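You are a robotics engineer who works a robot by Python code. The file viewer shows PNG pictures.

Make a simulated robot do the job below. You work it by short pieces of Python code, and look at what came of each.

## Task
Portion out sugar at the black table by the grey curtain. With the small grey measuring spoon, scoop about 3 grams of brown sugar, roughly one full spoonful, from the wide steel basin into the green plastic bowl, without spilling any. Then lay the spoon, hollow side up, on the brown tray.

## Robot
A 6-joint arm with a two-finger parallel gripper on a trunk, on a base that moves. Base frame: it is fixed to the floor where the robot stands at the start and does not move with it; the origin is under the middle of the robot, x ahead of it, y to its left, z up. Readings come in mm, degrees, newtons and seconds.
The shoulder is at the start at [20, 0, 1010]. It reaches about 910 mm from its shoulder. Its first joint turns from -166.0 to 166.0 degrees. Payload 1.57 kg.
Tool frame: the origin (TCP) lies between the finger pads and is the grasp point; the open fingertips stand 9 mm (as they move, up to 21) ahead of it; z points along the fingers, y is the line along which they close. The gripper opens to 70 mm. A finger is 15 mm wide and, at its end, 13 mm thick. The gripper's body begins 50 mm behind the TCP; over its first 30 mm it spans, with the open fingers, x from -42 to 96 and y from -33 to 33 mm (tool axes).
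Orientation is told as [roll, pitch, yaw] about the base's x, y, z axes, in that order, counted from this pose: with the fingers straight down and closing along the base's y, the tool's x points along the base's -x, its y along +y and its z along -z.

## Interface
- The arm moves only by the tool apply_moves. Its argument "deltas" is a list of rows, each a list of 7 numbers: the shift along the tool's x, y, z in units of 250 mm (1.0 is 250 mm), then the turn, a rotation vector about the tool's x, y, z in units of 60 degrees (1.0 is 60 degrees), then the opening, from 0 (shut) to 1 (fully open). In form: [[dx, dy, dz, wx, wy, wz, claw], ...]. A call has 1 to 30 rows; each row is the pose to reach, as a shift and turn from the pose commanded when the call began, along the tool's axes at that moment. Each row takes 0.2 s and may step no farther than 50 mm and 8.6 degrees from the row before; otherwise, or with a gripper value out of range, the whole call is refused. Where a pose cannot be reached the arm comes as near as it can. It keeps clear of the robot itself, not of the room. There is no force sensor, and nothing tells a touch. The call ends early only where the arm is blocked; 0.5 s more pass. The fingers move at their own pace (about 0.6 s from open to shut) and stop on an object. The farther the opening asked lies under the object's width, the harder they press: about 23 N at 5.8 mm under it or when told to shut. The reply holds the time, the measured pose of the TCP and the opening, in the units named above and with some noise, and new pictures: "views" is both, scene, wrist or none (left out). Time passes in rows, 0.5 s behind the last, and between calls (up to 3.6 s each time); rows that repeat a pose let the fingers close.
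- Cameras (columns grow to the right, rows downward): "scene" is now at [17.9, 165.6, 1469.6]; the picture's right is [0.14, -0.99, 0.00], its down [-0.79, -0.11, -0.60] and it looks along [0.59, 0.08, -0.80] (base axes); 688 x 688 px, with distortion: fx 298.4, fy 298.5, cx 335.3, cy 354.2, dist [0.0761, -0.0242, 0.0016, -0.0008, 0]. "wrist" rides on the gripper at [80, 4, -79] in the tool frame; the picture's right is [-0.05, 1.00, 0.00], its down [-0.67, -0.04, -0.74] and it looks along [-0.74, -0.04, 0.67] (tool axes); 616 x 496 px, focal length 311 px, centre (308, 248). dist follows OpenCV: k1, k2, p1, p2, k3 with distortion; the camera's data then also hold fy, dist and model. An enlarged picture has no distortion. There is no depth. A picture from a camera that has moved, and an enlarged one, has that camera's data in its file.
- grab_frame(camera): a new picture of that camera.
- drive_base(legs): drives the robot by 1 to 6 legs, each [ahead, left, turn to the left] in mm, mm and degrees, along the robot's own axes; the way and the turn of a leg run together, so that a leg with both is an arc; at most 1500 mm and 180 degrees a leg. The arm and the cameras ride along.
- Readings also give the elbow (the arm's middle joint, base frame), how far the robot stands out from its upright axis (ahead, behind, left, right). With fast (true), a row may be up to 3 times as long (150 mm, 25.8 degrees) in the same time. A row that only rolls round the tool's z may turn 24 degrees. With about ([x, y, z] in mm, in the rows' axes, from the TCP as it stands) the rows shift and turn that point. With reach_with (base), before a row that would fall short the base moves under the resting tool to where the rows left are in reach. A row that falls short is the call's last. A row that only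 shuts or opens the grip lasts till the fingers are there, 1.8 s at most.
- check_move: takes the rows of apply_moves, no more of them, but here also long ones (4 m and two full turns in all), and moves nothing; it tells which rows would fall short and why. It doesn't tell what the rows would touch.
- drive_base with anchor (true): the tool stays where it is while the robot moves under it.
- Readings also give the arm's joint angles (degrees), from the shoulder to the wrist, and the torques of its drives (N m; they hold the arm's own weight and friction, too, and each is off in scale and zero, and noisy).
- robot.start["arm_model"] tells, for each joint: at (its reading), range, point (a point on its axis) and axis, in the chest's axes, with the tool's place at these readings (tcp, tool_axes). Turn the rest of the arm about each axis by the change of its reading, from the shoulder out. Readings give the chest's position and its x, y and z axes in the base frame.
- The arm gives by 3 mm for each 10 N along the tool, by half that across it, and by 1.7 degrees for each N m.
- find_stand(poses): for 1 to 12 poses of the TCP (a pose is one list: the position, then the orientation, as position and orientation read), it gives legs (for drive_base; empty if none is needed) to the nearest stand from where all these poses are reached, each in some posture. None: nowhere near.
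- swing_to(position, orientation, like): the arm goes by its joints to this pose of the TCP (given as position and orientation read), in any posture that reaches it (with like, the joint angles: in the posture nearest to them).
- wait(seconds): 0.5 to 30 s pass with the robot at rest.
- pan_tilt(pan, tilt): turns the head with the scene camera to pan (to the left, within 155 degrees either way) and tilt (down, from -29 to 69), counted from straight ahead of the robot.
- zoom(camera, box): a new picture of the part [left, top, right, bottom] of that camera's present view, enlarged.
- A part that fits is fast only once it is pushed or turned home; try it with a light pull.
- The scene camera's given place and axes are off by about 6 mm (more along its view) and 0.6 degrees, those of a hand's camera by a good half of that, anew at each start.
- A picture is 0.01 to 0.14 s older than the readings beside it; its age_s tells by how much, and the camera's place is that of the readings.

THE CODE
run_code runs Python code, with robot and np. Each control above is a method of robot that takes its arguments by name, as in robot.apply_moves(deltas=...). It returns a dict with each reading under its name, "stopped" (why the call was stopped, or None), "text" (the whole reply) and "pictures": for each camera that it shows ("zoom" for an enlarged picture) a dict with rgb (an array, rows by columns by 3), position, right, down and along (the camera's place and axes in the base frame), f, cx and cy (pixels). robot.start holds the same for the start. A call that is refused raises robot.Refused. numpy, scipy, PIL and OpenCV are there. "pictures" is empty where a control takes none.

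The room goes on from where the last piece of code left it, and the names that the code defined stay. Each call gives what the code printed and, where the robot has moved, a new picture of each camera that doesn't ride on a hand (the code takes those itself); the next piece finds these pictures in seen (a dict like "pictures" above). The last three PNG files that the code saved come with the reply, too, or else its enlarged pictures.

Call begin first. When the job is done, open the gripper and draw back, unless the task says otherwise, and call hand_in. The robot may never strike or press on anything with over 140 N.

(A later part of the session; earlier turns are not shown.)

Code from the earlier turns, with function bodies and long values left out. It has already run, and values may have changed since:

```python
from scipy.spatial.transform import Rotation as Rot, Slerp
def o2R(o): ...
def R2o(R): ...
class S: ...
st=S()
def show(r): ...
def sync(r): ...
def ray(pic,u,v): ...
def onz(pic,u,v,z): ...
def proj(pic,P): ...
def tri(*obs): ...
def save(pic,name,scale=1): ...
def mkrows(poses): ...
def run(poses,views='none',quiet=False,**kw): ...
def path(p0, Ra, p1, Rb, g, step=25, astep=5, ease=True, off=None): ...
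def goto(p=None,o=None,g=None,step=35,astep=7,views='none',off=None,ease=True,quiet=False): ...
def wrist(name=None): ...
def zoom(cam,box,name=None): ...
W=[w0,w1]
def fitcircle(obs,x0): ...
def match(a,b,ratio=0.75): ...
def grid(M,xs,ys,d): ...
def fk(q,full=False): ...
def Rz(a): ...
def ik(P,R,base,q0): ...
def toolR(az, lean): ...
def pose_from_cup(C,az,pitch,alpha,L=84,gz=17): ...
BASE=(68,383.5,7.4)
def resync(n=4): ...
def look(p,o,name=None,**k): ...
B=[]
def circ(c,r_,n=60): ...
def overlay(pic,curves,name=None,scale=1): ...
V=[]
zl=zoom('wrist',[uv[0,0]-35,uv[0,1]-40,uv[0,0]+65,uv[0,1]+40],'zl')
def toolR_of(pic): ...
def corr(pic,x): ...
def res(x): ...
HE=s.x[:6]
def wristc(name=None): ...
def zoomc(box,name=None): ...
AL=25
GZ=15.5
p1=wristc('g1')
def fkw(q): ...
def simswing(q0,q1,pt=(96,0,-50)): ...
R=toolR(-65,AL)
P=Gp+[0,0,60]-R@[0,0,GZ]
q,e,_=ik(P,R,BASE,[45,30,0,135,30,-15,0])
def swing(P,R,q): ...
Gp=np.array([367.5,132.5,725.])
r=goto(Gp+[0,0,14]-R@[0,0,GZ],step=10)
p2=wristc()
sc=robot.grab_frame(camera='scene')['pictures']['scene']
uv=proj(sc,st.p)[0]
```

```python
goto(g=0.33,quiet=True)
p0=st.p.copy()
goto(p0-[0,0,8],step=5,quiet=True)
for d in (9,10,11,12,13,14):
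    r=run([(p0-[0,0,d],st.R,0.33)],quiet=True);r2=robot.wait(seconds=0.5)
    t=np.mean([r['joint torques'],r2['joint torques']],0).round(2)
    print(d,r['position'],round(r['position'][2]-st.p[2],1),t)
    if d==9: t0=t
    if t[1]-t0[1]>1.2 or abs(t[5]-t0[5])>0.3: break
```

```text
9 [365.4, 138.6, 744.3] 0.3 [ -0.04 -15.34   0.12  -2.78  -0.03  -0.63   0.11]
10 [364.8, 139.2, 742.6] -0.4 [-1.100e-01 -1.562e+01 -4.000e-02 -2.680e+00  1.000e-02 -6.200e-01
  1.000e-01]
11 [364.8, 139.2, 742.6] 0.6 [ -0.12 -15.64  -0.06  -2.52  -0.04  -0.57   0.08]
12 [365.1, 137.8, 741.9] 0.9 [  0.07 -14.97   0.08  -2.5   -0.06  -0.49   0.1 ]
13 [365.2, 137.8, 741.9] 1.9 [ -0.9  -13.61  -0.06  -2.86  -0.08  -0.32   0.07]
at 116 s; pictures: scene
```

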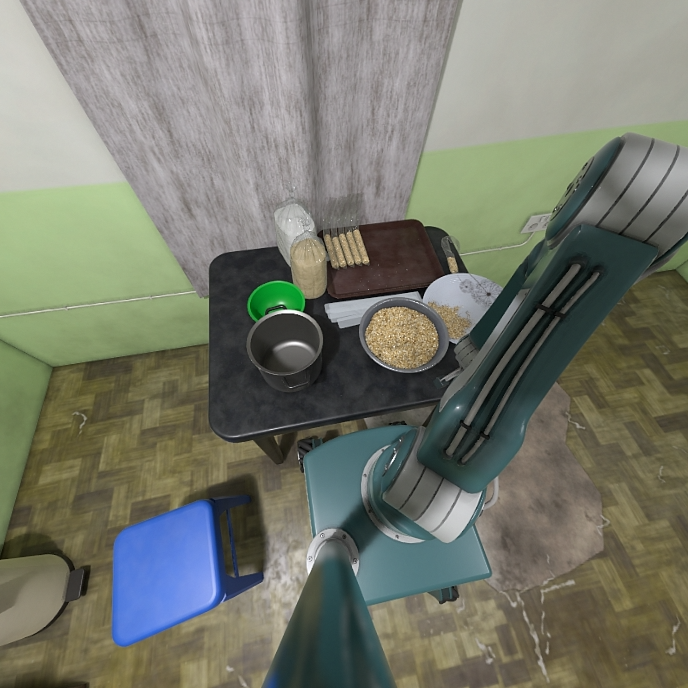

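```python
r=run([(p0-[0,0,10.3],st.R,0.33)])
p1=wristc();z1=zoomc([258,190,358,290])
for g in (0.27,0.21,0.15,0.05): r=run([(st.p,st.R,g)],quiet=True);print(g,r['width'],r['position'])
r=goto(g=0.05)
GRIP_P,GRIP_R=st.p.copy(),st.R.copy()
p2=wristc();z2=zoomc([258,190,358,290])
goto(st.p+[0,0,25],step=8)
p3=wristc();z3=zoomc([258,190,358,290])
save(np.hstack([q['rgb'][20:400,180:430] for q in (p1,p2,p3)]),'g1',2)
save(np.hstack([q['rgb'] for q in (z1,z2,z3)]),'g2',1)
```

```text
t 116.1 pos [364.4, 136.7, 744.4] ori [0.0, -24.8, -64.9] w 23.2 stopped None
  q [43.2, 37.4, 0.0, 140.5, 31.5, -23.1, -2.5] tau [-0.34, -15.29, -0.01, -2.32, 0.04, -0.53, 0.07]
0.27 19.5 [364.2, 139.0, 743.3]
0.21 14.6 [363.8, 138.8, 742.9]
0.15 14.6 [363.4, 138.2, 742.8]
0.05 14.6 [364.5, 139.0, 743.4]
t 119.6 pos [364.4, 139.0, 743.5] ori [0.1, -24.6, -64.8] w 14.6 stopped None
  q [43.1, 37.5, 0.0, 140.5, 31.2, -23.0, -2.2] tau [-0.42, -15.54, -0.08, -2.52, 0.02, -0.6, 0.06]
t 121.0 pos [364.4, 139.5, 768.3] ori [0.1, -24.6, -64.9] w 14.6 stopped None
  q [43.1, 32.4, 0.0, 141.7, 36.6, -19.9, -8.0] tau [-0.63, -14.44, 0.09, -3.46, -0.01, -0.51, 0.07]
at 121 s; pictures: scene, g1.png, g2.png
```

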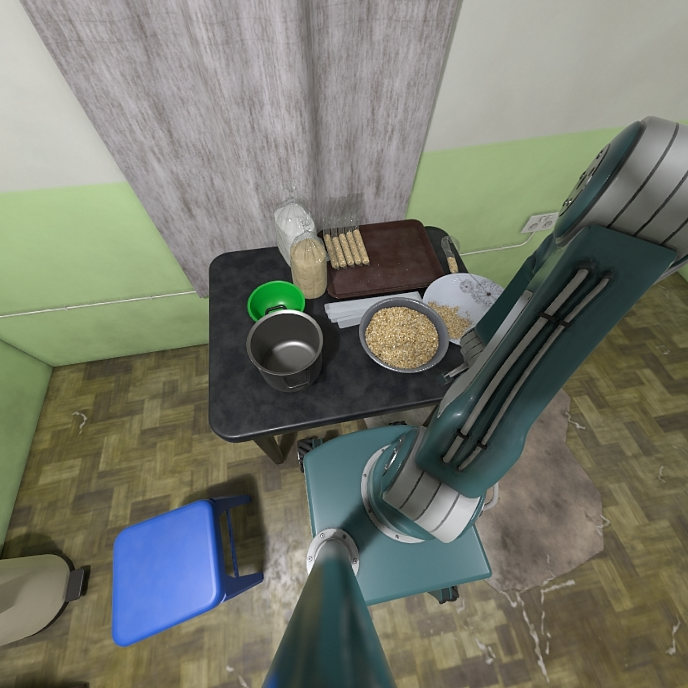

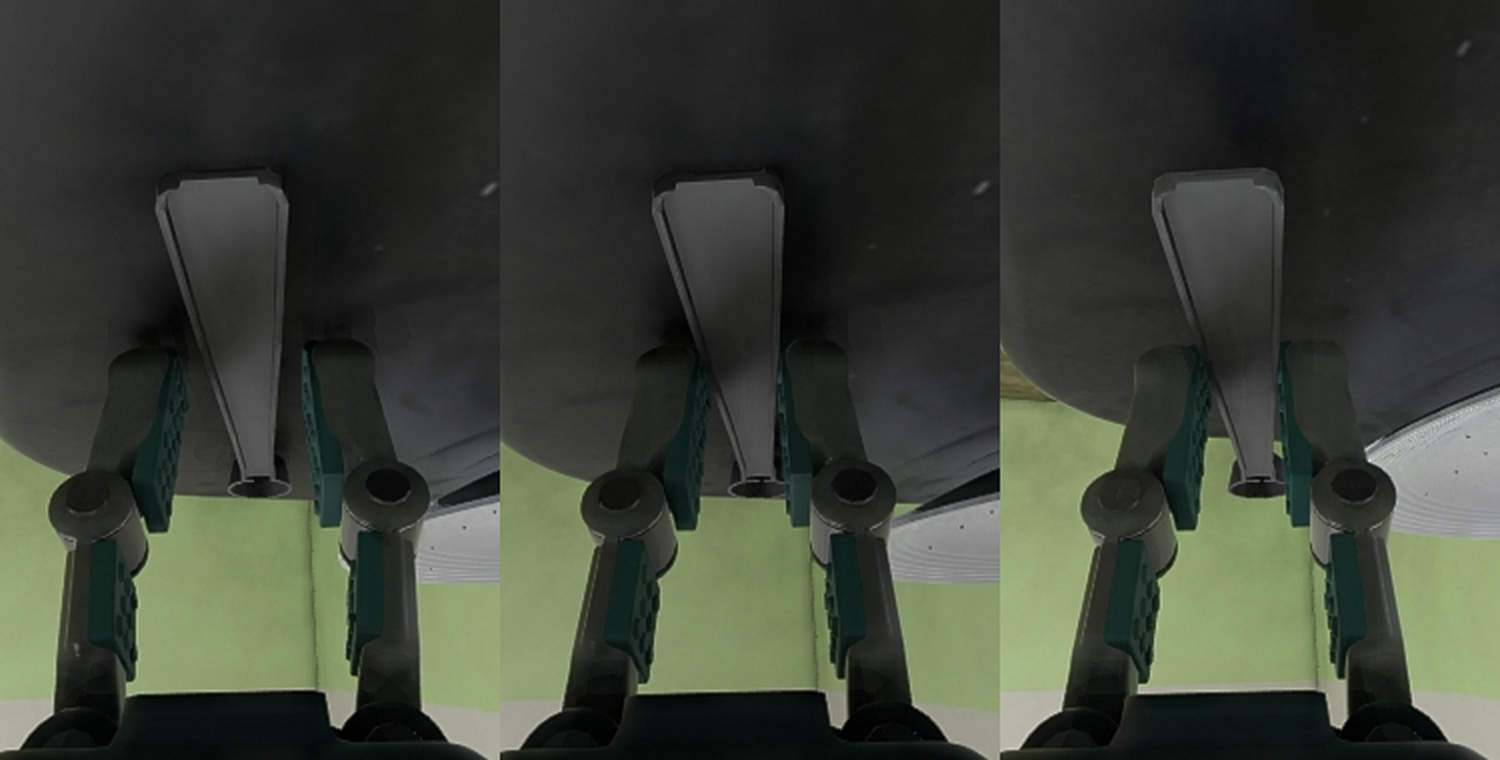

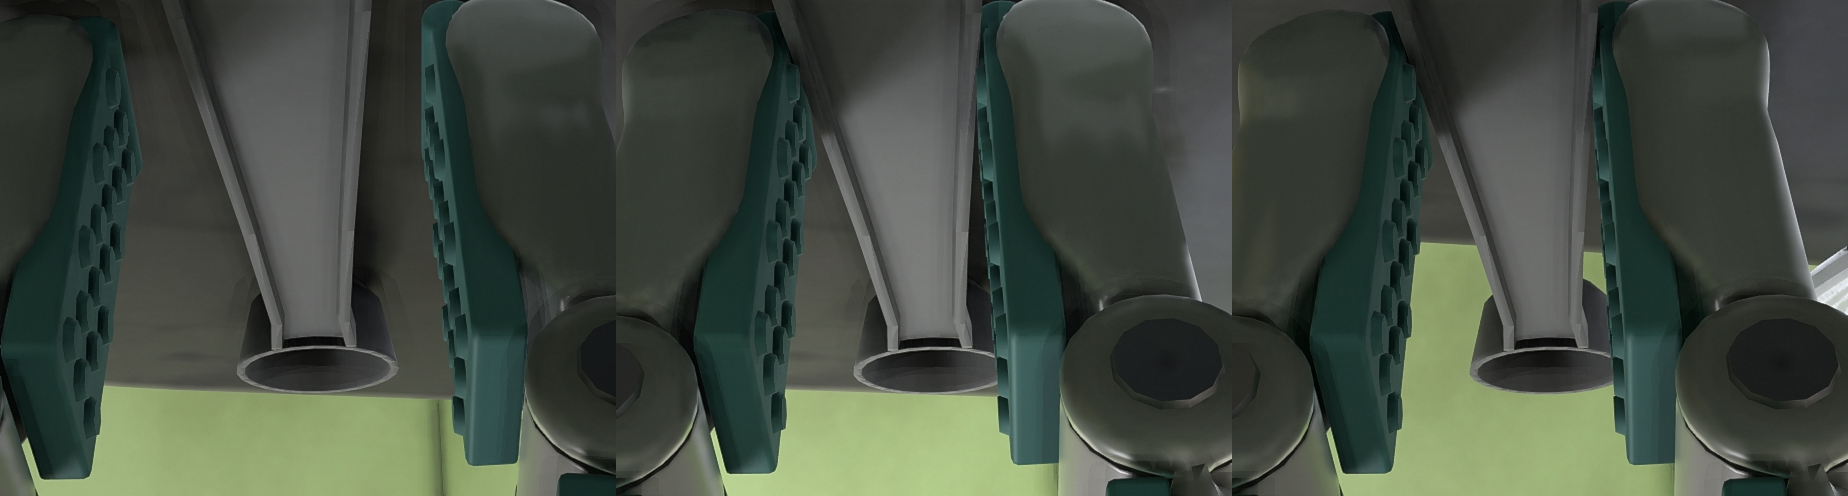

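```python
print(z1['f'],z1['cx'],z1['cy'],zl['f'])
a=onz(z1,238,369,731);b=onz(z1,398,369,731);c=onz(z1,318,369,731);print(np.linalg.norm(a-b),c,z1['position'],np.linalg.norm(c-z1['position']))
print(onz(z1,318,346,731),onz(z1,318,392,731))
print(GRIP_R.T@(np.array([398.6,65.5,731])-GRIP_P))
for nm,pic,u0,u1,v in (('V2',V[2],280.5,311,201.5),('V0',V[0],157,204,119),('zl',zl,110,345,293),('W3',W[3],203,235.5,145)):
    q_=corr(pic,HE);print(nm,np.linalg.norm(onz(q_,u0,v,731)-onz(q_,u1,v,731)))
```

```text
1544.0 308.0 287.7 1917.6
19.880017889991908 [396.8690226   65.28326374 731.        ] [323.69846189 236.05462672 776.77512514] 191.34302038949025
[392.50981091  75.61165967 731.        ] [401.77967802  53.64831756 731.        ]
[-67.91739802  -0.12925136  44.6326336 ]
V2 19.87884822252473
V0 24.583145990814998
zl 24.160525318360435
W3 23.35659124677507
at 121 s; pictures: none, as the robot has not moved
```

```python
CUP=np.array([-67.5,-0.5,44.])
def cp(C,az,th):
    R=toolR(az,AL-th);return np.array(C,float)-R@CUP,R
def cupnow(): return st.p+st.R@CUP
Bc=[corr(b,HE) for b in B]
bowl=fitcircle([(Bc[0],[(283,165),(432,155),(358,235),(320,98),(405,217)]),(Bc[1],[(207,160),(355,160),(283,237),(320,96),(230,213),(335,213)]),(Bc[2],[(256,230),(325,166),(330,297),(280,280),(375,283),(278,184)])],[592,672,780,80]);print('bowl',bowl)
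Wc=[corr(b,HE) for b in W]
basin=fitcircle([(Wc[4],[(415,18),(552,160),(226,195),(370,320),(300,62),(520,70)]),(Wc[5],[(138,105),(419,120),(282,252),(175,4),(365,2)]),(Wc[6],[(195,162),(320,30),(12,2)])],[480,290,790,105]);print('basin',basin)
def box(x0,x1,y,z0,z1,n=6): return np.array([[a,b,c] for a in np.linspace(x0,x1,n) for b in np.linspace(-y,y,3) for c in np.linspace(z0,z1,n)])
def cyl(r_,z0,z1): return np.array([[r_*np.cos(a),r_*np.sin(a),c] for a in np.linspace(0,2*np.pi,16,endpoint=False) for c in np.linspace(z0,z1,8)])
parts=dict(fing=np.vstack([box(-8,8,21,-15,20),box(-12,12,33,-50,-15)]),body=np.vstack([box(-42,42,33,-80,-50),cyl(45,-150,-80)]),cam=box(62,108,20,-108,-58),wrist=cyl(55,-240,-140))
def dcyl(P,c,r_,top):
    a=np.hypot(P[:,0]-c[0],P[:,1]-c[1])-r_;b=P[:,2]-top
    return np.where((a>0)&(b>0),np.hypot(a,b),np.maximum(a,b)).min()
def clear(P,R):
    out={}
    for k,pts in parts.items():
        X=pts@R.T+P
        d=dict(pot=dcyl(X,(416,619),90,866),hnd=dcyl(X,(505,645),32,850),bag=dcyl(X,(686,560),50,960),bowl=dcyl(X,(581,658),82,795),basin=dcyl(X,(471,312),120,783))
        for n,v in d.items():
            if v<out.get(n,(1e9,))[0]: out[n]=(round(v),k)
    return {k:v for k,v in out.items() if v[0]<40}
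q=np.array([0,20,0,110,0,50,90.])
for name,C,az,th in [('in',(465,345,790),-97,55),('s1',(462,320,750),-97,50),('s2',(458,285,750),-97,32),('s3',(457,275,763),-97,14),('lvl',(457,275,795),-97,3),('c0',(520,380,830),-97,3),('c1',(565,470,850),-97,3),('c2',(578,560,850),-97,3),('b0',(590,660,830),-97,3),('b20',(590,660,800),-97,20),('b45',(590,660,785),-97,45),('b70',(590,660,785),-97,70),('b90',(590,660,785),-97,90),('b105',(590,660,785),-97,105),('b115',(590,660,795),-97,115),('b125',(590,660,815),-97,125)]:
    P,R=cp(C,az,th);q,e,pts=ik(P,R,BASE,q);print(name,q.round(),round(e,1),'wr',pts[5].round(),clear(P,R))
```

```text
bowl (array([576.6, 657.4, 790.1,  80.6]), array([ 0.7, -1.7,  0.6,  0.1,  1.8, -0.8, -0.4, -1. ,  1.2, -1.9, -2.4,
        1.5, -0.8,  0.4,  0.5,  0.7,  1.5]))
basin (array([468.6, 314.4, 780.3, 118.7]), array([ 1.5,  0.9,  0.5, -1.1, -2. , -0.6,  1.4, -0.8,  0. ,  1.3, -0.9,
        1.8, -0.2, -1.9]))
in [ 22.  24.   0. 128.  47.  43.  43.] 0.0 wr [ 458.  286. 1027.] {}
s1 [ 23.  30.   0. 128.  46.  36.  41.] 0.0 wr [458. 282. 992.] {'basin': (14, 'fing')}
s2 [ 17.  29.   0. 128.  18.  24.  71.] 0.0 wr [463. 323. 992.] {'basin': (-2, 'fing')}
s3 [  7.  31.   0. 128. -27.  25. 122.] 0.0 wr [471. 385. 981.] {'basin': (-11, 'fing')}
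lvl [  2.  31.   0. 127. -40.  35. 138.] 0.0 wr [476. 424. 988.] {'basin': (6, 'fing')}
c0 [-10.  34.   0. 110. -27.  49. 135.] 0.0 wr [ 539.  529. 1023.] {'pot': (25, 'cam'), 'hnd': (35, 'cam')}
c1 [-18.  40.   0.  93. -21.  60. 135.] 0.0 wr [ 584.  619. 1043.] {'bag': (14, 'body')}
c2 [-25.  48.   0.  79. -18.  69. 138.] 0.0 wr [ 597.  709. 1043.] {'hnd': (30, 'fing'), 'bag': (37, 'body')}
b0 [-32.  61.   0.  56. -15.  80. 141.] 0.0 wr [ 609.  809. 1023.] {'bowl': (29, 'fing')}
b20 [-28.  53.   0.  71.  -4.  59. 134.] 0.0 wr [ 601.  747. 1028.] {'bowl': (22, 'fing')}
b45 [-20.  44.   0.  90.  27.  38. 104.] 0.0 wr [ 588.  643. 1029.] {'hnd': (38, 'body'), 'bag': (36, 'wrist'), 'bowl': (33, 'fing')}
b70 [-10.  41.   0. 102.  73.  42.  56.] 0.0 wr [576. 542. 999.] {'hnd': (28, 'fing'), 'bag': (4, 'wrist')}
b90 [ -3.  45.   0. 106.  92.  60.  32.] 0.0 wr [568. 477. 946.] {'hnd': (21, 'fing'), 'bag': (12, 'body')}
b105 [  1.  51.   0. 106.  99.  75.  23.] 0.0 wr [564. 442. 892.] {'hnd': (23, 'fing'), 'bag': (16, 'body'), 'bowl': (32, 'body')}
b115 [  2.  55.   0. 105. 101.  86.  20.] 0.0 wr [562. 427. 863.] {'hnd': (28, 'fing'), 'bag': (22, 'body'), 'bowl': (27, 'body'), 'basin': (24, 'wrist')}
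b125 [  3.  58.   0. 104. 103.  96.  18.] 0.0 wr [561. 418. 841.] {'hnd': (35, 'fing'), 'bag': (24, 'fing'), 'bowl': (31, 'body'), 'basin': (-5, 'wrist')}
at 121 s; pictures: none, as the robot has not moved
```

```python
r=goto(st.p+[0,0,55],step=12)
P,R=cp((465,280,880),-100,20);q,e,_=ik(P,R,BASE,[10,25,0,125,-10,35,100]);print(q,e)
simswing(r['joint angles'],q,CUP)
```

```text
t 122.9 pos [365.8, 138.3, 822.4] ori [0.1, -24.6, -64.8] w 14.6 stopped None
  q [43.0, 21.7, 0.0, 142.8, 61.3, -13.4, -33.6] tau [0.1, -12.73, 0.1, -4.74, 0.0, -0.42, 0.04]
[ 10.17361822  14.69315692   0.         123.80714269  -7.4251467
  42.41753047 102.74375406] 1.4631213969429765e-11
0.0 [367. 138. 825.] [400.  65. 813.] [  0. -25. -65.]
0.2 [430. 189. 839.] [463. 118. 818.] [ 14. -18. -73.]
0.4 [467. 246. 855.] [496. 179. 821.] [ 18.  -7. -77.]
0.6 [480. 297. 872.] [499. 232. 828.] [ 14.   1. -82.]
0.8 [480. 332. 892.] [484. 266. 845.] [  6.   2. -90.]
1.0 [478. 350. 918.] [465. 280. 880.] [   0.   -5. -100.]
at 123 s; pictures: scene
```

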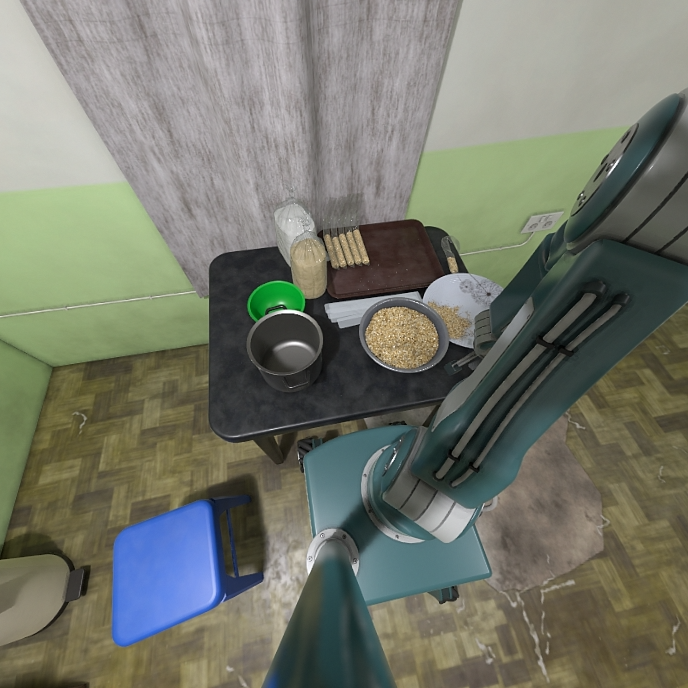

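```python
r=swing(P,R,q)
from scipy.interpolate import PchipInterpolator
def cuppath(keys,n,ease=True):
    # keys: rows of (x,y,z,az,th) for the cup's rim centre; smooth curve, n rows
    K=np.array(keys,float);d=np.sqrt((np.diff(K[:,:3],axis=0)**2).sum(1)+(np.diff(K[:,3:],axis=0)**2).sum(1)*1.5**2)
    s=np.r_[0,np.cumsum(d)];f=PchipInterpolator(s/s[-1],K)
    u=np.arange(1,n+1)/n
    if ease: u=(1-np.cos(np.pi*u))/2
    out=[]
    for k in f(u): out.append((*cp(k[:3],k[3],k[4]),st.g))
    st.key_next=K[-1];return out
def cupgo(keys,n,ease=True,check=True,**kw):
    ps=cuppath([st.key]+list(keys),n,ease)
    if check:
        c=robot.check_move(deltas=mkrows(ps[::-1][::max(1,int(np.ceil(len(ps)/30)))][::-1]))
        if 'short' in c['text'] and 'none' not in c['text']: print(c['text'])
    r=run(ps,**kw);st.key=st.key_next;return r
st.key=np.array([465,280,880,-100,20.])
ps=cuppath([st.key,(520,380,870,-100,5),(562,470,865,-100,3),(575,560,860,-100,3),(586,660,840,-100,3)],30)
print(robot.check_move(deltas=mkrows(ps))['text'])
for p_ in ps[::3]: print((p_[0]+p_[1]@CUP).round(),clear(p_[0],p_[1]))
def scz(P=None,half=57,name='zz'):
    sc=robot.grab_frame(camera='scene')['pictures']['scene']
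    uv=proj(sc,cupnow() if P is None else P)[0];return zoom('scene',[uv[0]-half,uv[1]-half,uv[0]+half,uv[1]+half],name)
zz=scz()
```

```text
Traceback (most recent call last):
  File "code32", line 1, in <module>
    r=swing(P,R,q)
  File "code26", line 2, in swing
    r=robot.swing_to(position=[float(x) for x in P],orientation=[float(x) for x in R2o(R)],like=[float(x) for x in q])
Refused: it found no way there; nothing moved
at 123 s; pictures: scene
```

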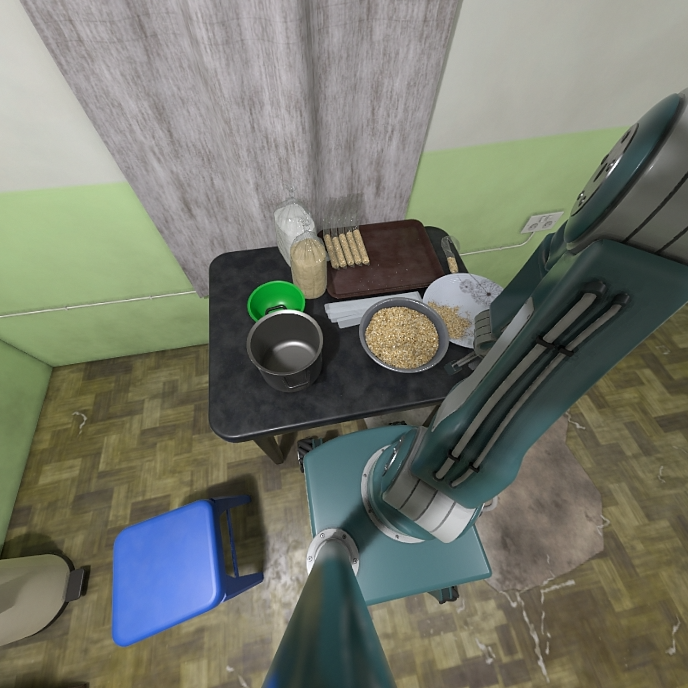

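```python
P=np.array([370,140,880.]);R=toolR(-65,0);q,e,_=ik(P,R,BASE,[49,20,0,130,0,30,23]);print(q,e)
simswing(st.last['joint angles'],q,CUP)
r=swing(P,R,q)
```

```text
[ 4.83257100e+01  1.69406005e+01  0.00000000e+00  1.28841837e+02
 -1.00711044e-01  3.42345358e+01  2.41519806e+01] 2.01818306514154e-13
0.0 [367. 138. 825.] [400.  65. 813.] [  0. -25. -65.]
0.2 [393. 146. 833.] [430.  76. 816.] [  8. -21. -66.]
0.4 [405. 154. 843.] [445.  88. 818.] [ 11. -15. -65.]
0.6 [404. 157. 853.] [444.  95. 821.] [ 11.  -9. -64.]
0.8 [392. 153. 865.] [427.  93. 826.] [  7.  -4. -64.]
1.0 [370. 140. 880.] [398.  79. 836.] [  0.   0. -65.]
Traceback (most recent call last):
  File "code33", line 3, in <module>
    r=swing(P,R,q)
  File "code26", line 2, in swing
    r=robot.swing_to(position=[float(x) for x in P],orientation=[float(x) for x in R2o(R)],like=[float(x) for x in q])
Refused: it found no way there; nothing moved
at 123 s; pictures: scene
```

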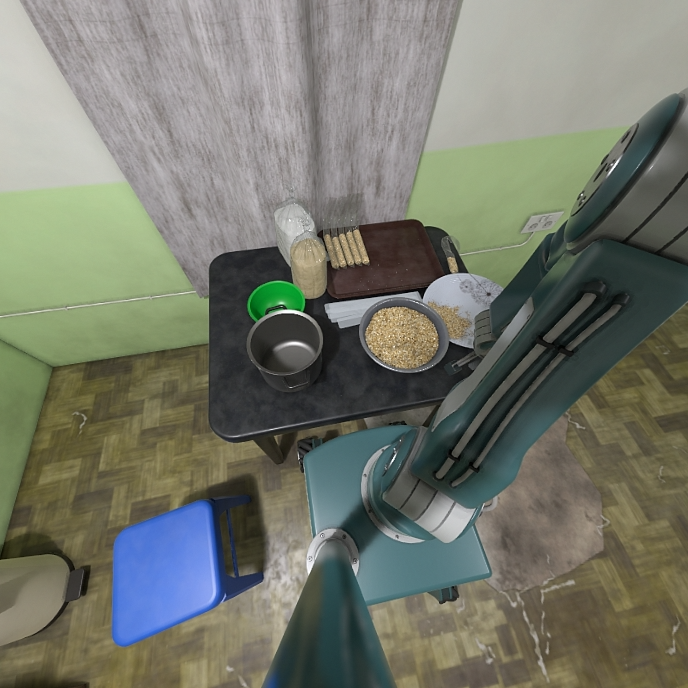

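```python
def jpath(q0,q1,n):
    q0=np.array(q0,float);q1=np.array(q1,float);p0,Ra=fkw(q0);dp=st.p-p0;dR=st.R@Ra.T;out=[]
    for i in range(1,n+1):
        s=i/n;p,R=fkw(q0*(1-s)+q1*s)
        out.append((p+dp*(1-s),Rot.from_rotvec(Rot.from_matrix(dR).as_rotvec()*(1-s)).as_matrix()@R,st.g))
    return out
q0=st.last['joint angles']
qa=np.array([45,21,0,137,20,-8,5.]);qb=np.array([46,19,0,132,5,12,20.])
ps=jpath(q0,q,20)
print(robot.check_move(deltas=mkrows(ps)))
```

```text
{'stopped': None, 'text': 'every row is in reach', 'every row is in reach': '', 'pictures': {}}
at 123 s; pictures: scene
```

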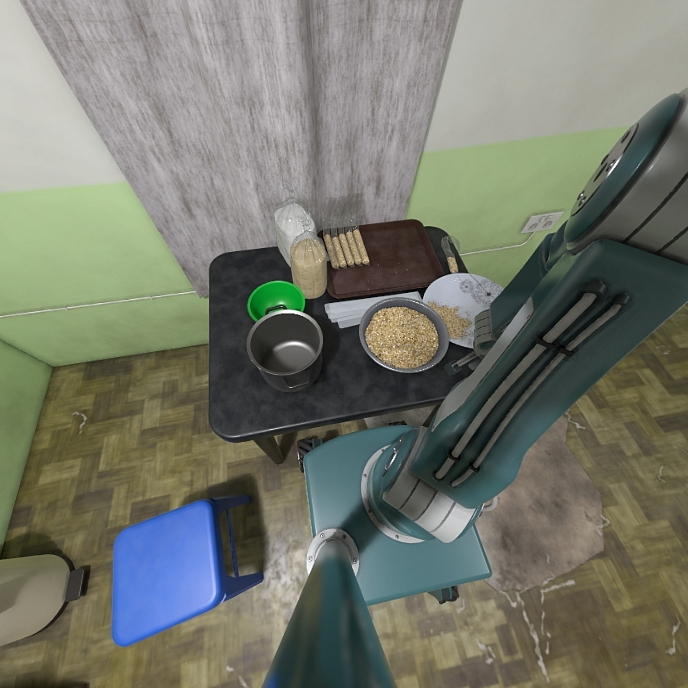

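```python
r=run(ps)
assert r['joint angles'][5]>20
P,R=cp((465,280,870),-100,20)
r=goto(P,R,step=25,astep=5)
from scipy.interpolate import PchipInterpolator
def cuppath(keys,n,ease=True):
    K=np.array(keys,float);d=np.sqrt((np.diff(K[:,:3],axis=0)**2).sum(1)+(np.diff(K[:,3:],axis=0)**2).sum(1)*1.5**2)
    s=np.r_[0,np.cumsum(d)];f=PchipInterpolator(s/s[-1],K)
    u=np.arange(1,n+1)/n
    if ease: u=(1-np.cos(np.pi*u))/2
    out=[]
    for k in f(u): out.append((*cp(k[:3],k[3],k[4]),st.g))
    st.key_next=K[-1];return out
def cupgo(keys,n,ease=True,check=True,**kw):
    ps=cuppath([st.key]+list(keys),n,ease)
    if check:
        c=robot.check_move(deltas=mkrows(ps[::-1][::max(1,int(np.ceil(len(ps)/30)))][::-1]))
        assert 'every row is in reach' in c['text'],c['text']
    r=run(ps,**kw);st.key=st.key_next;return r
st.key=np.array([465,280,870,-100,20.])
ps=cuppath([st.key,(520,380,870,-100,5),(562,470,865,-100,3),(575,560,860,-100,3),(586,660,840,-100,3)],30)
print(robot.check_move(deltas=mkrows(ps))['text'])
for p_ in ps[::3]: print((p_[0]+p_[1]@CUP).round(),clear(p_[0],p_[1]))
def scz(P=None,half=57,name='zz'):
    sc=robot.grab_frame(camera='scene')['pictures']['scene']
    uv=proj(sc,cupnow() if P is None else P)[0];return zoom('scene',[uv[0]-half,uv[1]-half,uv[0]+half,uv[1]+half],name)
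zz=scz();p1=wristc('g1')
```

```text
t 127.4 pos [370.5, 138.6, 880.3] ori [-0.3, 0.0, -64.9] w 14.6 stopped None
  q [48.4, 16.9, 0.0, 128.4, -0.3, 34.7, 24.2] tau [0.19, -14.16, 0.28, -6.65, -0.09, 0.1, 0.06]
t 131.5 pos [478.7, 348.4, 911.3] ori [-0.2, -5.0, -99.9] w 14.6 stopped None
  q [10.6, 15.5, 0.0, 123.9, -7.5, 41.5, 102.3] tau [-0.06, -13.46, 0.07, -6.87, -0.03, -0.06, 0.06]
every row is in reach
[466. 281. 870.] {}
[474. 295. 870.] {}
[491. 325. 870.] {}
[514. 368. 870.] {}
[542. 421. 868.] {'bag': (33, 'body')}
[564. 480. 864.] {'bag': (11, 'body')}
[573. 541. 861.] {'hnd': (34, 'fing'), 'bag': (28, 'body')}
[579. 594. 855.] {'hnd': (35, 'fing')}
[583. 633. 847.] {}
[586. 656. 841.] {}
at 132 s; pictures: scene, zz.png, g1.png
```

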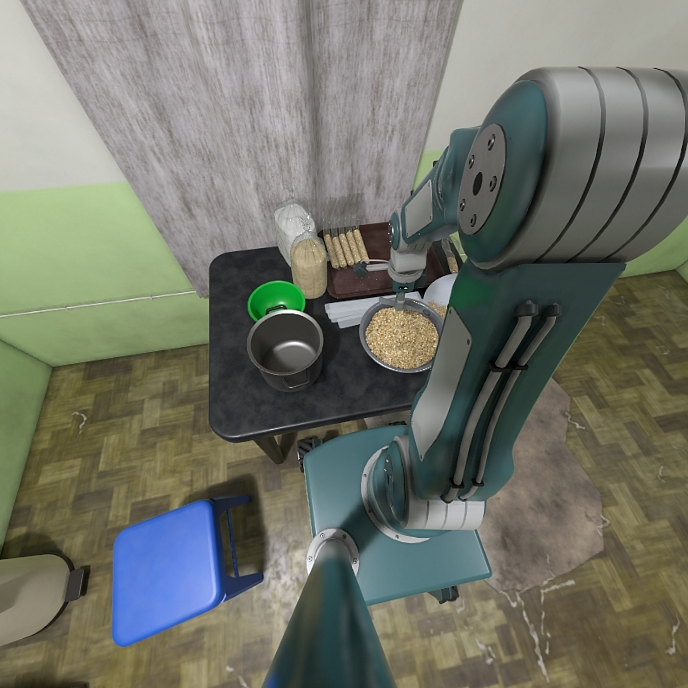

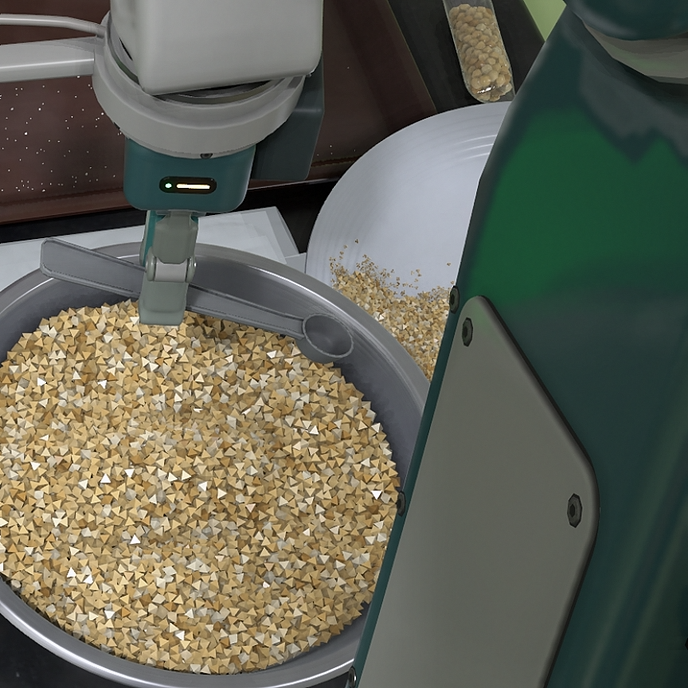

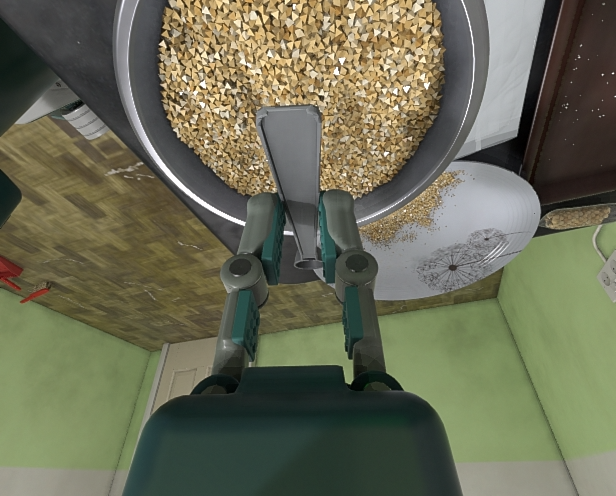

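```python
Q=[p1]
for k in [(440,250,870,-100,35),(490,250,870,-100,35),(465,300,870,-100,35)]:
    cupgo([k],8,quiet=True);Q.append(wristc())
M=np.vstack([match(Q[i],Q[j]) for i,j in((1,2),(1,3),(2,3),(0,1),(0,2))]);M=M[(M[:,3]<1.5)&(M[:,2]>730)&(M[:,2]<800)]
print(len(M));grid(M,range(560,360,-20),range(420,200,-20),20)
cupgo([(515,385,865,-97,5),(550,450,860,-96,3)],14)
p2=wristc('g1');zz=scz(half=90)
```

```text
1318
        420   400   380   360   340   320   300   280   260   240   220
  560     .     .     .   763   761   758   752   752     .     .     .
  540     .     .     .   762   758   758   757   749   758   749     .
  520     .     .   758   758   757   754   752   752   751   754   753
  500     .     .   759   758   758   756   756   758   760     .   761
  480     .     .   765   764   764   763   758     .   761     .     .
  460     .     .   765   766   762   760     .     .     .     .     .
  440     .     .   761   757   752   745     .     .     .     .     .
  420     .   762   758   757   759   761   759     .   756     .     .
  400     .   762   754   758   758   759   758   754   755     .     .
  380     .     .   761   757   756   757   754   755     .     .     .
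t 140.2 pos [559.6, 529.3, 874.8] ori [0.1, -22.0, -96.1] w 14.6 stopped None
  q [-16.4, 36.1, 0.0, 98.9, -22.3, 58.3, 133.8] tau [-0.2, -20.25, 0.04, -7.27, -0.29, 0.22, 0.04]
at 140 s; pictures: scene, g1.png, zz.png
```

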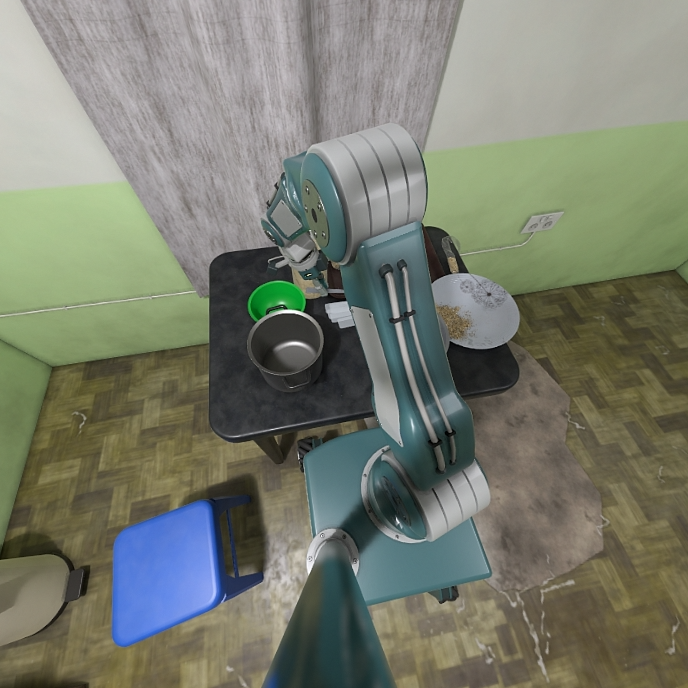

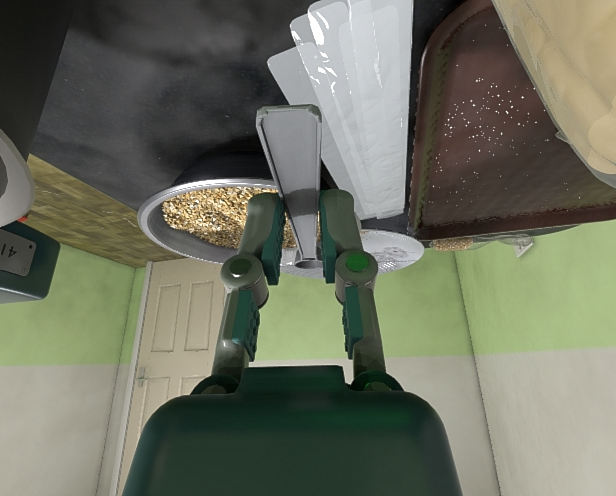

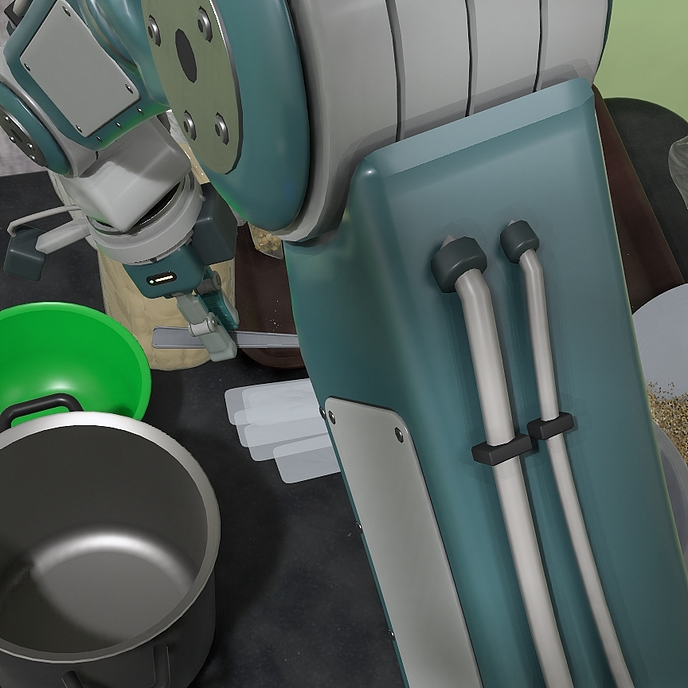

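```python
cupgo([(572,555,860,-96,3),(584,655,835,-100,3)],16)
p2=wristc('g1');za=scz(half=80,name='za')
cupgo([(584,655,800,-100,20),(584,655,790,-101,45)],14)
zb=scz(half=80,name='zb');p3=wristc()
save(np.hstack([p2['rgb'],p3['rgb']]),'g1');save(np.hstack([za['rgb'],zb['rgb']]),'g2')
import os;os.remove('za.png');os.remove('zb.png')
```

```text
t 143.8 pos [597.4, 732.2, 852.2] ori [0.0, -21.9, -99.7] w 14.6 stopped None
  q [-31.0, 59.7, 0.0, 57.5, -14.6, 79.6, 142.9] tau [-0.82, -26.63, 0.22, -8.38, -0.2, 0.3, 0.14]
t 147.0 pos [594.0, 702.3, 855.5] ori [-0.1, 19.9, -100.9] w 14.6 stopped None
  q [-19.4, 41.7, 0.0, 91.9, 26.7, 37.1, 107.6] tau [0.0, -21.75, 0.14, -8.62, 0.26, -0.09, 0.12]
at 147 s; pictures: scene, g1.png, g2.png
```

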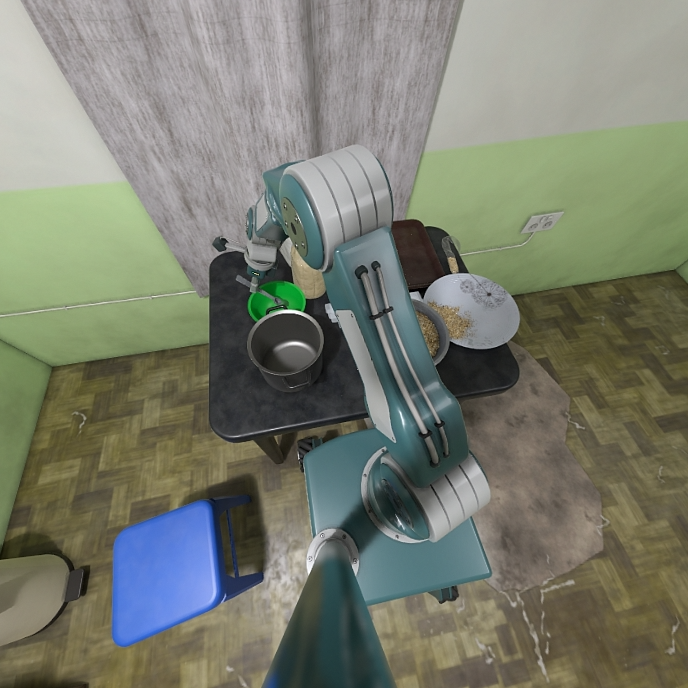

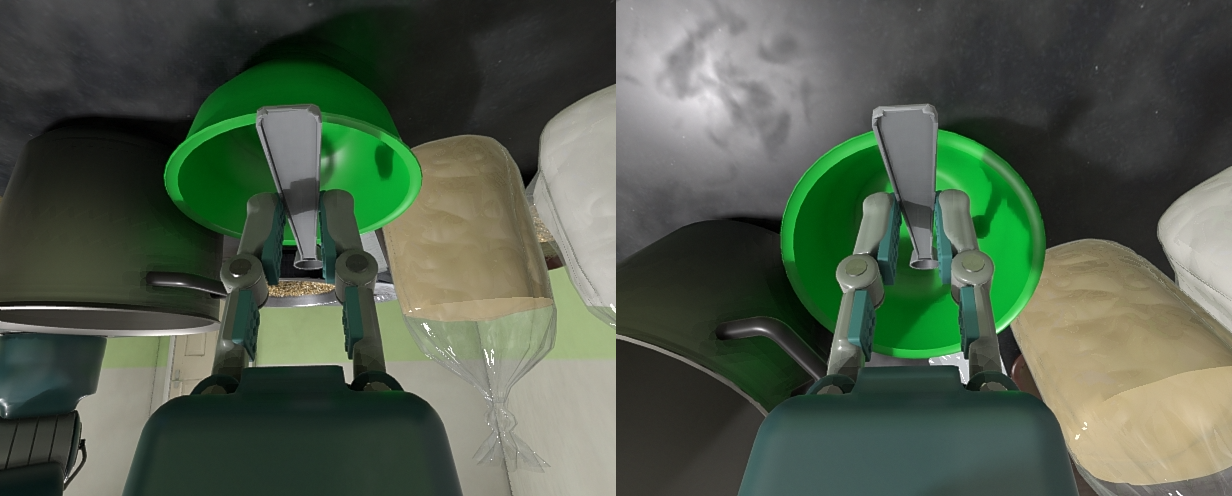

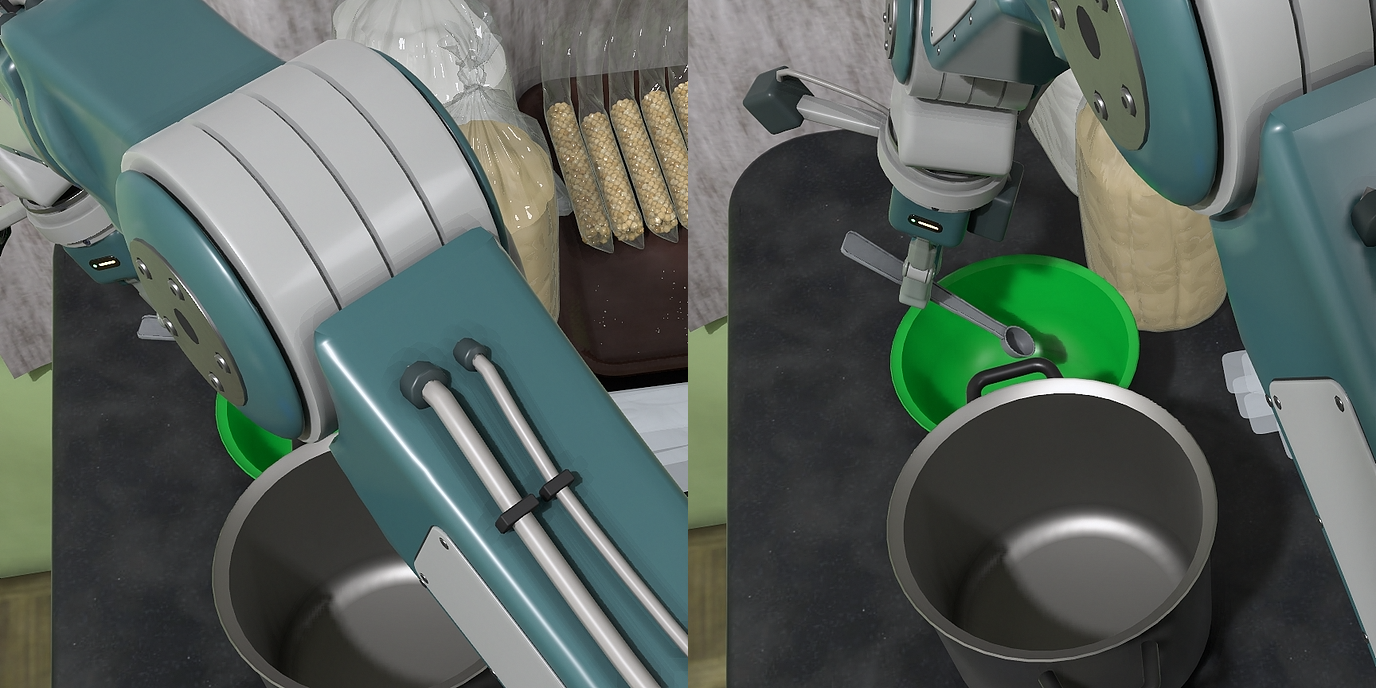

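```python
def ony(pic,u,v,y):
    o,d=ray(pic,u,v);return (o+d*(y-o[1])/d[1]).round()
print([ony(p2,*uv,565) for uv in ((386,235),(404,315),(430,362),(497,400),(490,468),(556,310))])
print([ony(p3,*uv,570) for uv in ((395,322),(450,415))])
print('handle corner',tri((p2,196,283),(p3,146,327),(Bc[0],405,120),(Bc[1],283,102),(Bc[2],392,238)))
print('handle corner2',tri((Bc[0],357,120),(Bc[1],239,117),(Bc[2],366,214)))
print('bowl',fitcircle([(p2,[(164,178),(422,178),(200,124),(380,128)]),(p3,[(165,238),(430,240),(290,358),(230,144),(370,145)])],[592,672,780,80]))
cs=[circ((416,619,864),90),circ((577,657,790),81)]+[circ((686,560,z),50) for z in (725,800,860)]
save(np.hstack([overlay(b,cs) for b in (p2,p3)]),'ov')
```

```text
[array([637., 565., 784.]), array([644., 565., 856.]), array([659., 565., 892.]), array([701., 565., 919.]), array([688., 565., 961.]), array([755., 565., 857.])]
[array([634., 570., 760.]), array([648., 570., 841.])]
handle corner (array([514.5, 668.8, 842.7]), [1.8, 5.6, 1.4, 1.6, 5.4])
handle corner2 (array([525.9, 630.7, 841.6]), [2.0, 2.3, 0.5])
bowl (array([575.9, 654.9, 787.2,  81.8]), array([-0.6, -0.6,  1.6, -1.4, -0.2,  0.3,  0.3, -0.8,  1.5]))
at 147 s; pictures: ov.png
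```

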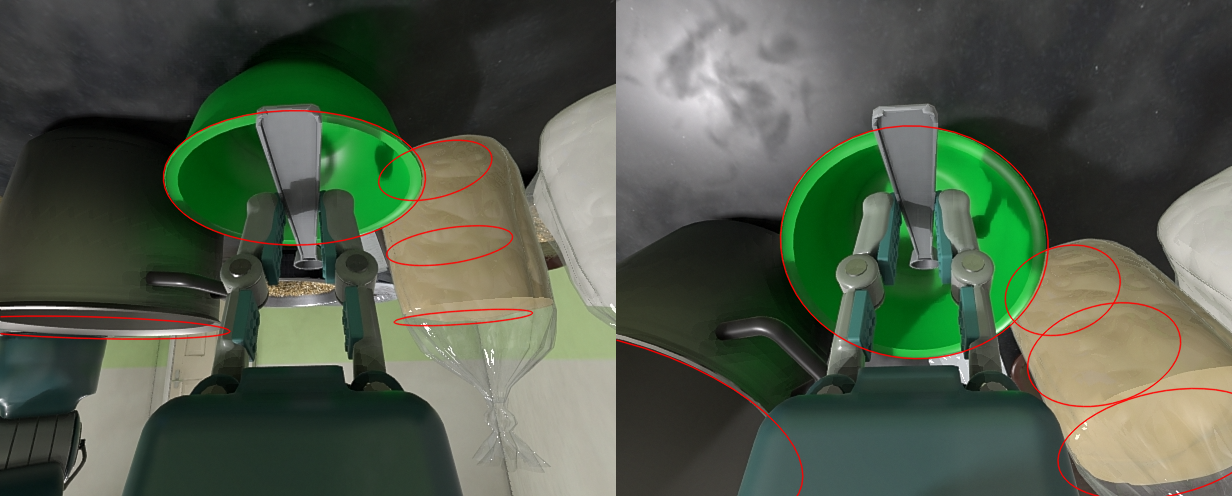

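```python
def scz2(P=None,half=57):
    sc=robot.grab_frame(camera='scene')['pictures']['scene']
    uv=proj(sc,cupnow() if P is None else P)[0];return zoom('scene',[uv[0]-half,uv[1]-half,uv[0]+half,uv[1]+half])
cupgo([(584,660,785,-100,70),(584,662,782,-99,90)],20)
za=scz2([560,560,850],90);p2=wristc()
cupgo([(584,662,786,-98,108)],10)
zb=scz2([560,560,850],90);p3=wristc()
save(np.hstack([p2['rgb'],p3['rgb']]),'g1');save(np.hstack([za['rgb'],zb['rgb']]),'g2')
```

```text
t 151.4 pos [582.3, 650.5, 861.9] ori [-0.5, 65.0, -99.5] w 14.6 stopped None
  q [-3.8, 43.9, 0.0, 108.6, 95.8, 58.8, 30.5] tau [-0.1, -20.89, 0.02, -5.87, 0.52, 1.0, 0.05]
t 153.7 pos [580.0, 627.4, 857.0] ori [-2.2, 83.0, -100.0] w 14.6 stopped None
  q [1.1, 51.9, 0.0, 107.5, 100.9, 78.6, 20.6] tau [-0.22, -21.28, -0.04, -5.59, 0.57, 1.36, 0.0]
at 154 s; pictures: scene, g1.png, g2.png
```

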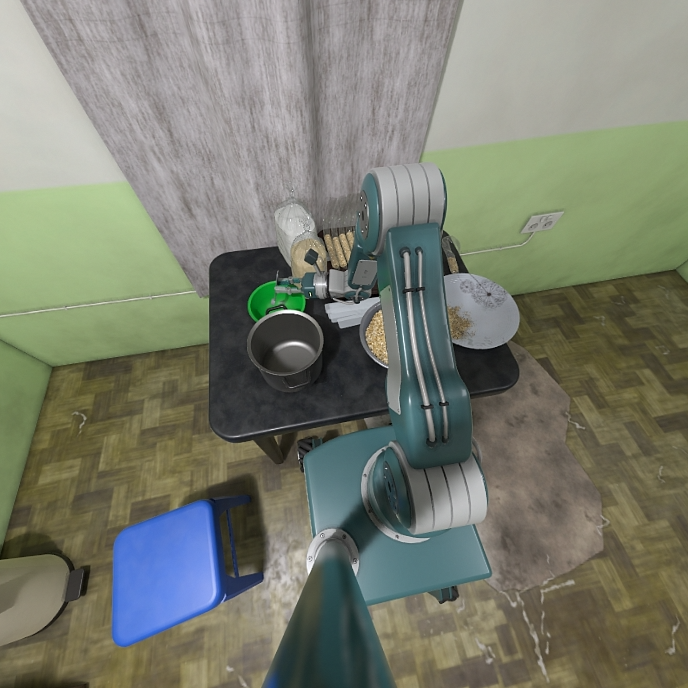

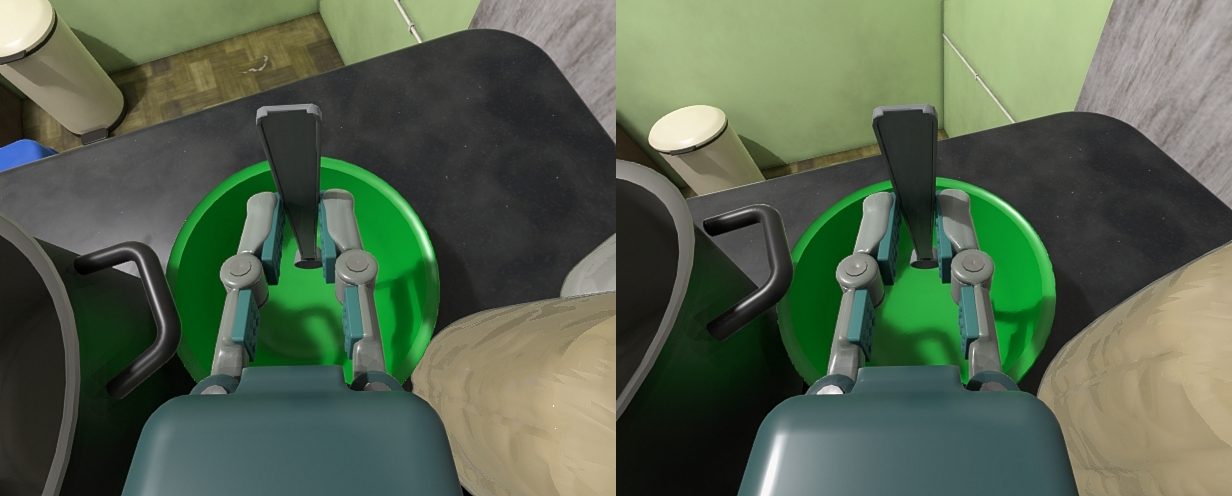

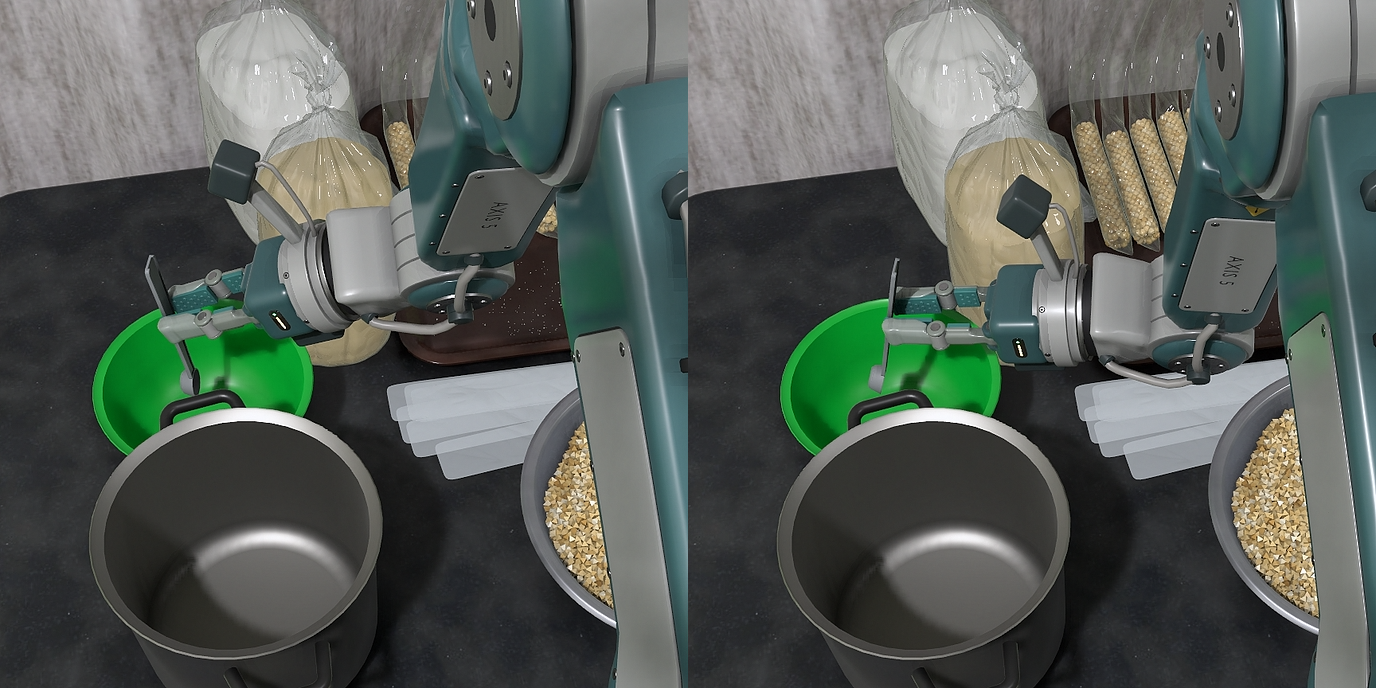

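```python
cupgo([(584,662,784,-99,90),(584,660,787,-100,70),(584,655,792,-101,45),(584,655,805,-100,20),(584,655,840,-100,5)],30,quiet=True)
cupgo([(572,555,860,-96,3),(550,450,860,-96,3),(515,385,850,-97,15),(475,350,820,-97,40),(472,352,785,-97,52)],30)
za=scz2(None,57);p2=wristc();zr=zoomc([258,190,358,290])
save(za,'g1');save(np.hstack([p2['rgb'],zr['rgb']]),'g2')
```

```text
t 166.0 pos [476.9, 391.0, 855.7] ori [-0.3, 26.8, -97.3] w 14.6 stopped None
  q [19.4, 24.5, 0.0, 127.0, 44.3, 40.1, 47.8] tau [0.04, -15.0, -0.14, -6.11, 0.35, 0.49, 0.05]
at 166 s; pictures: scene, g1.png, g2.png
```

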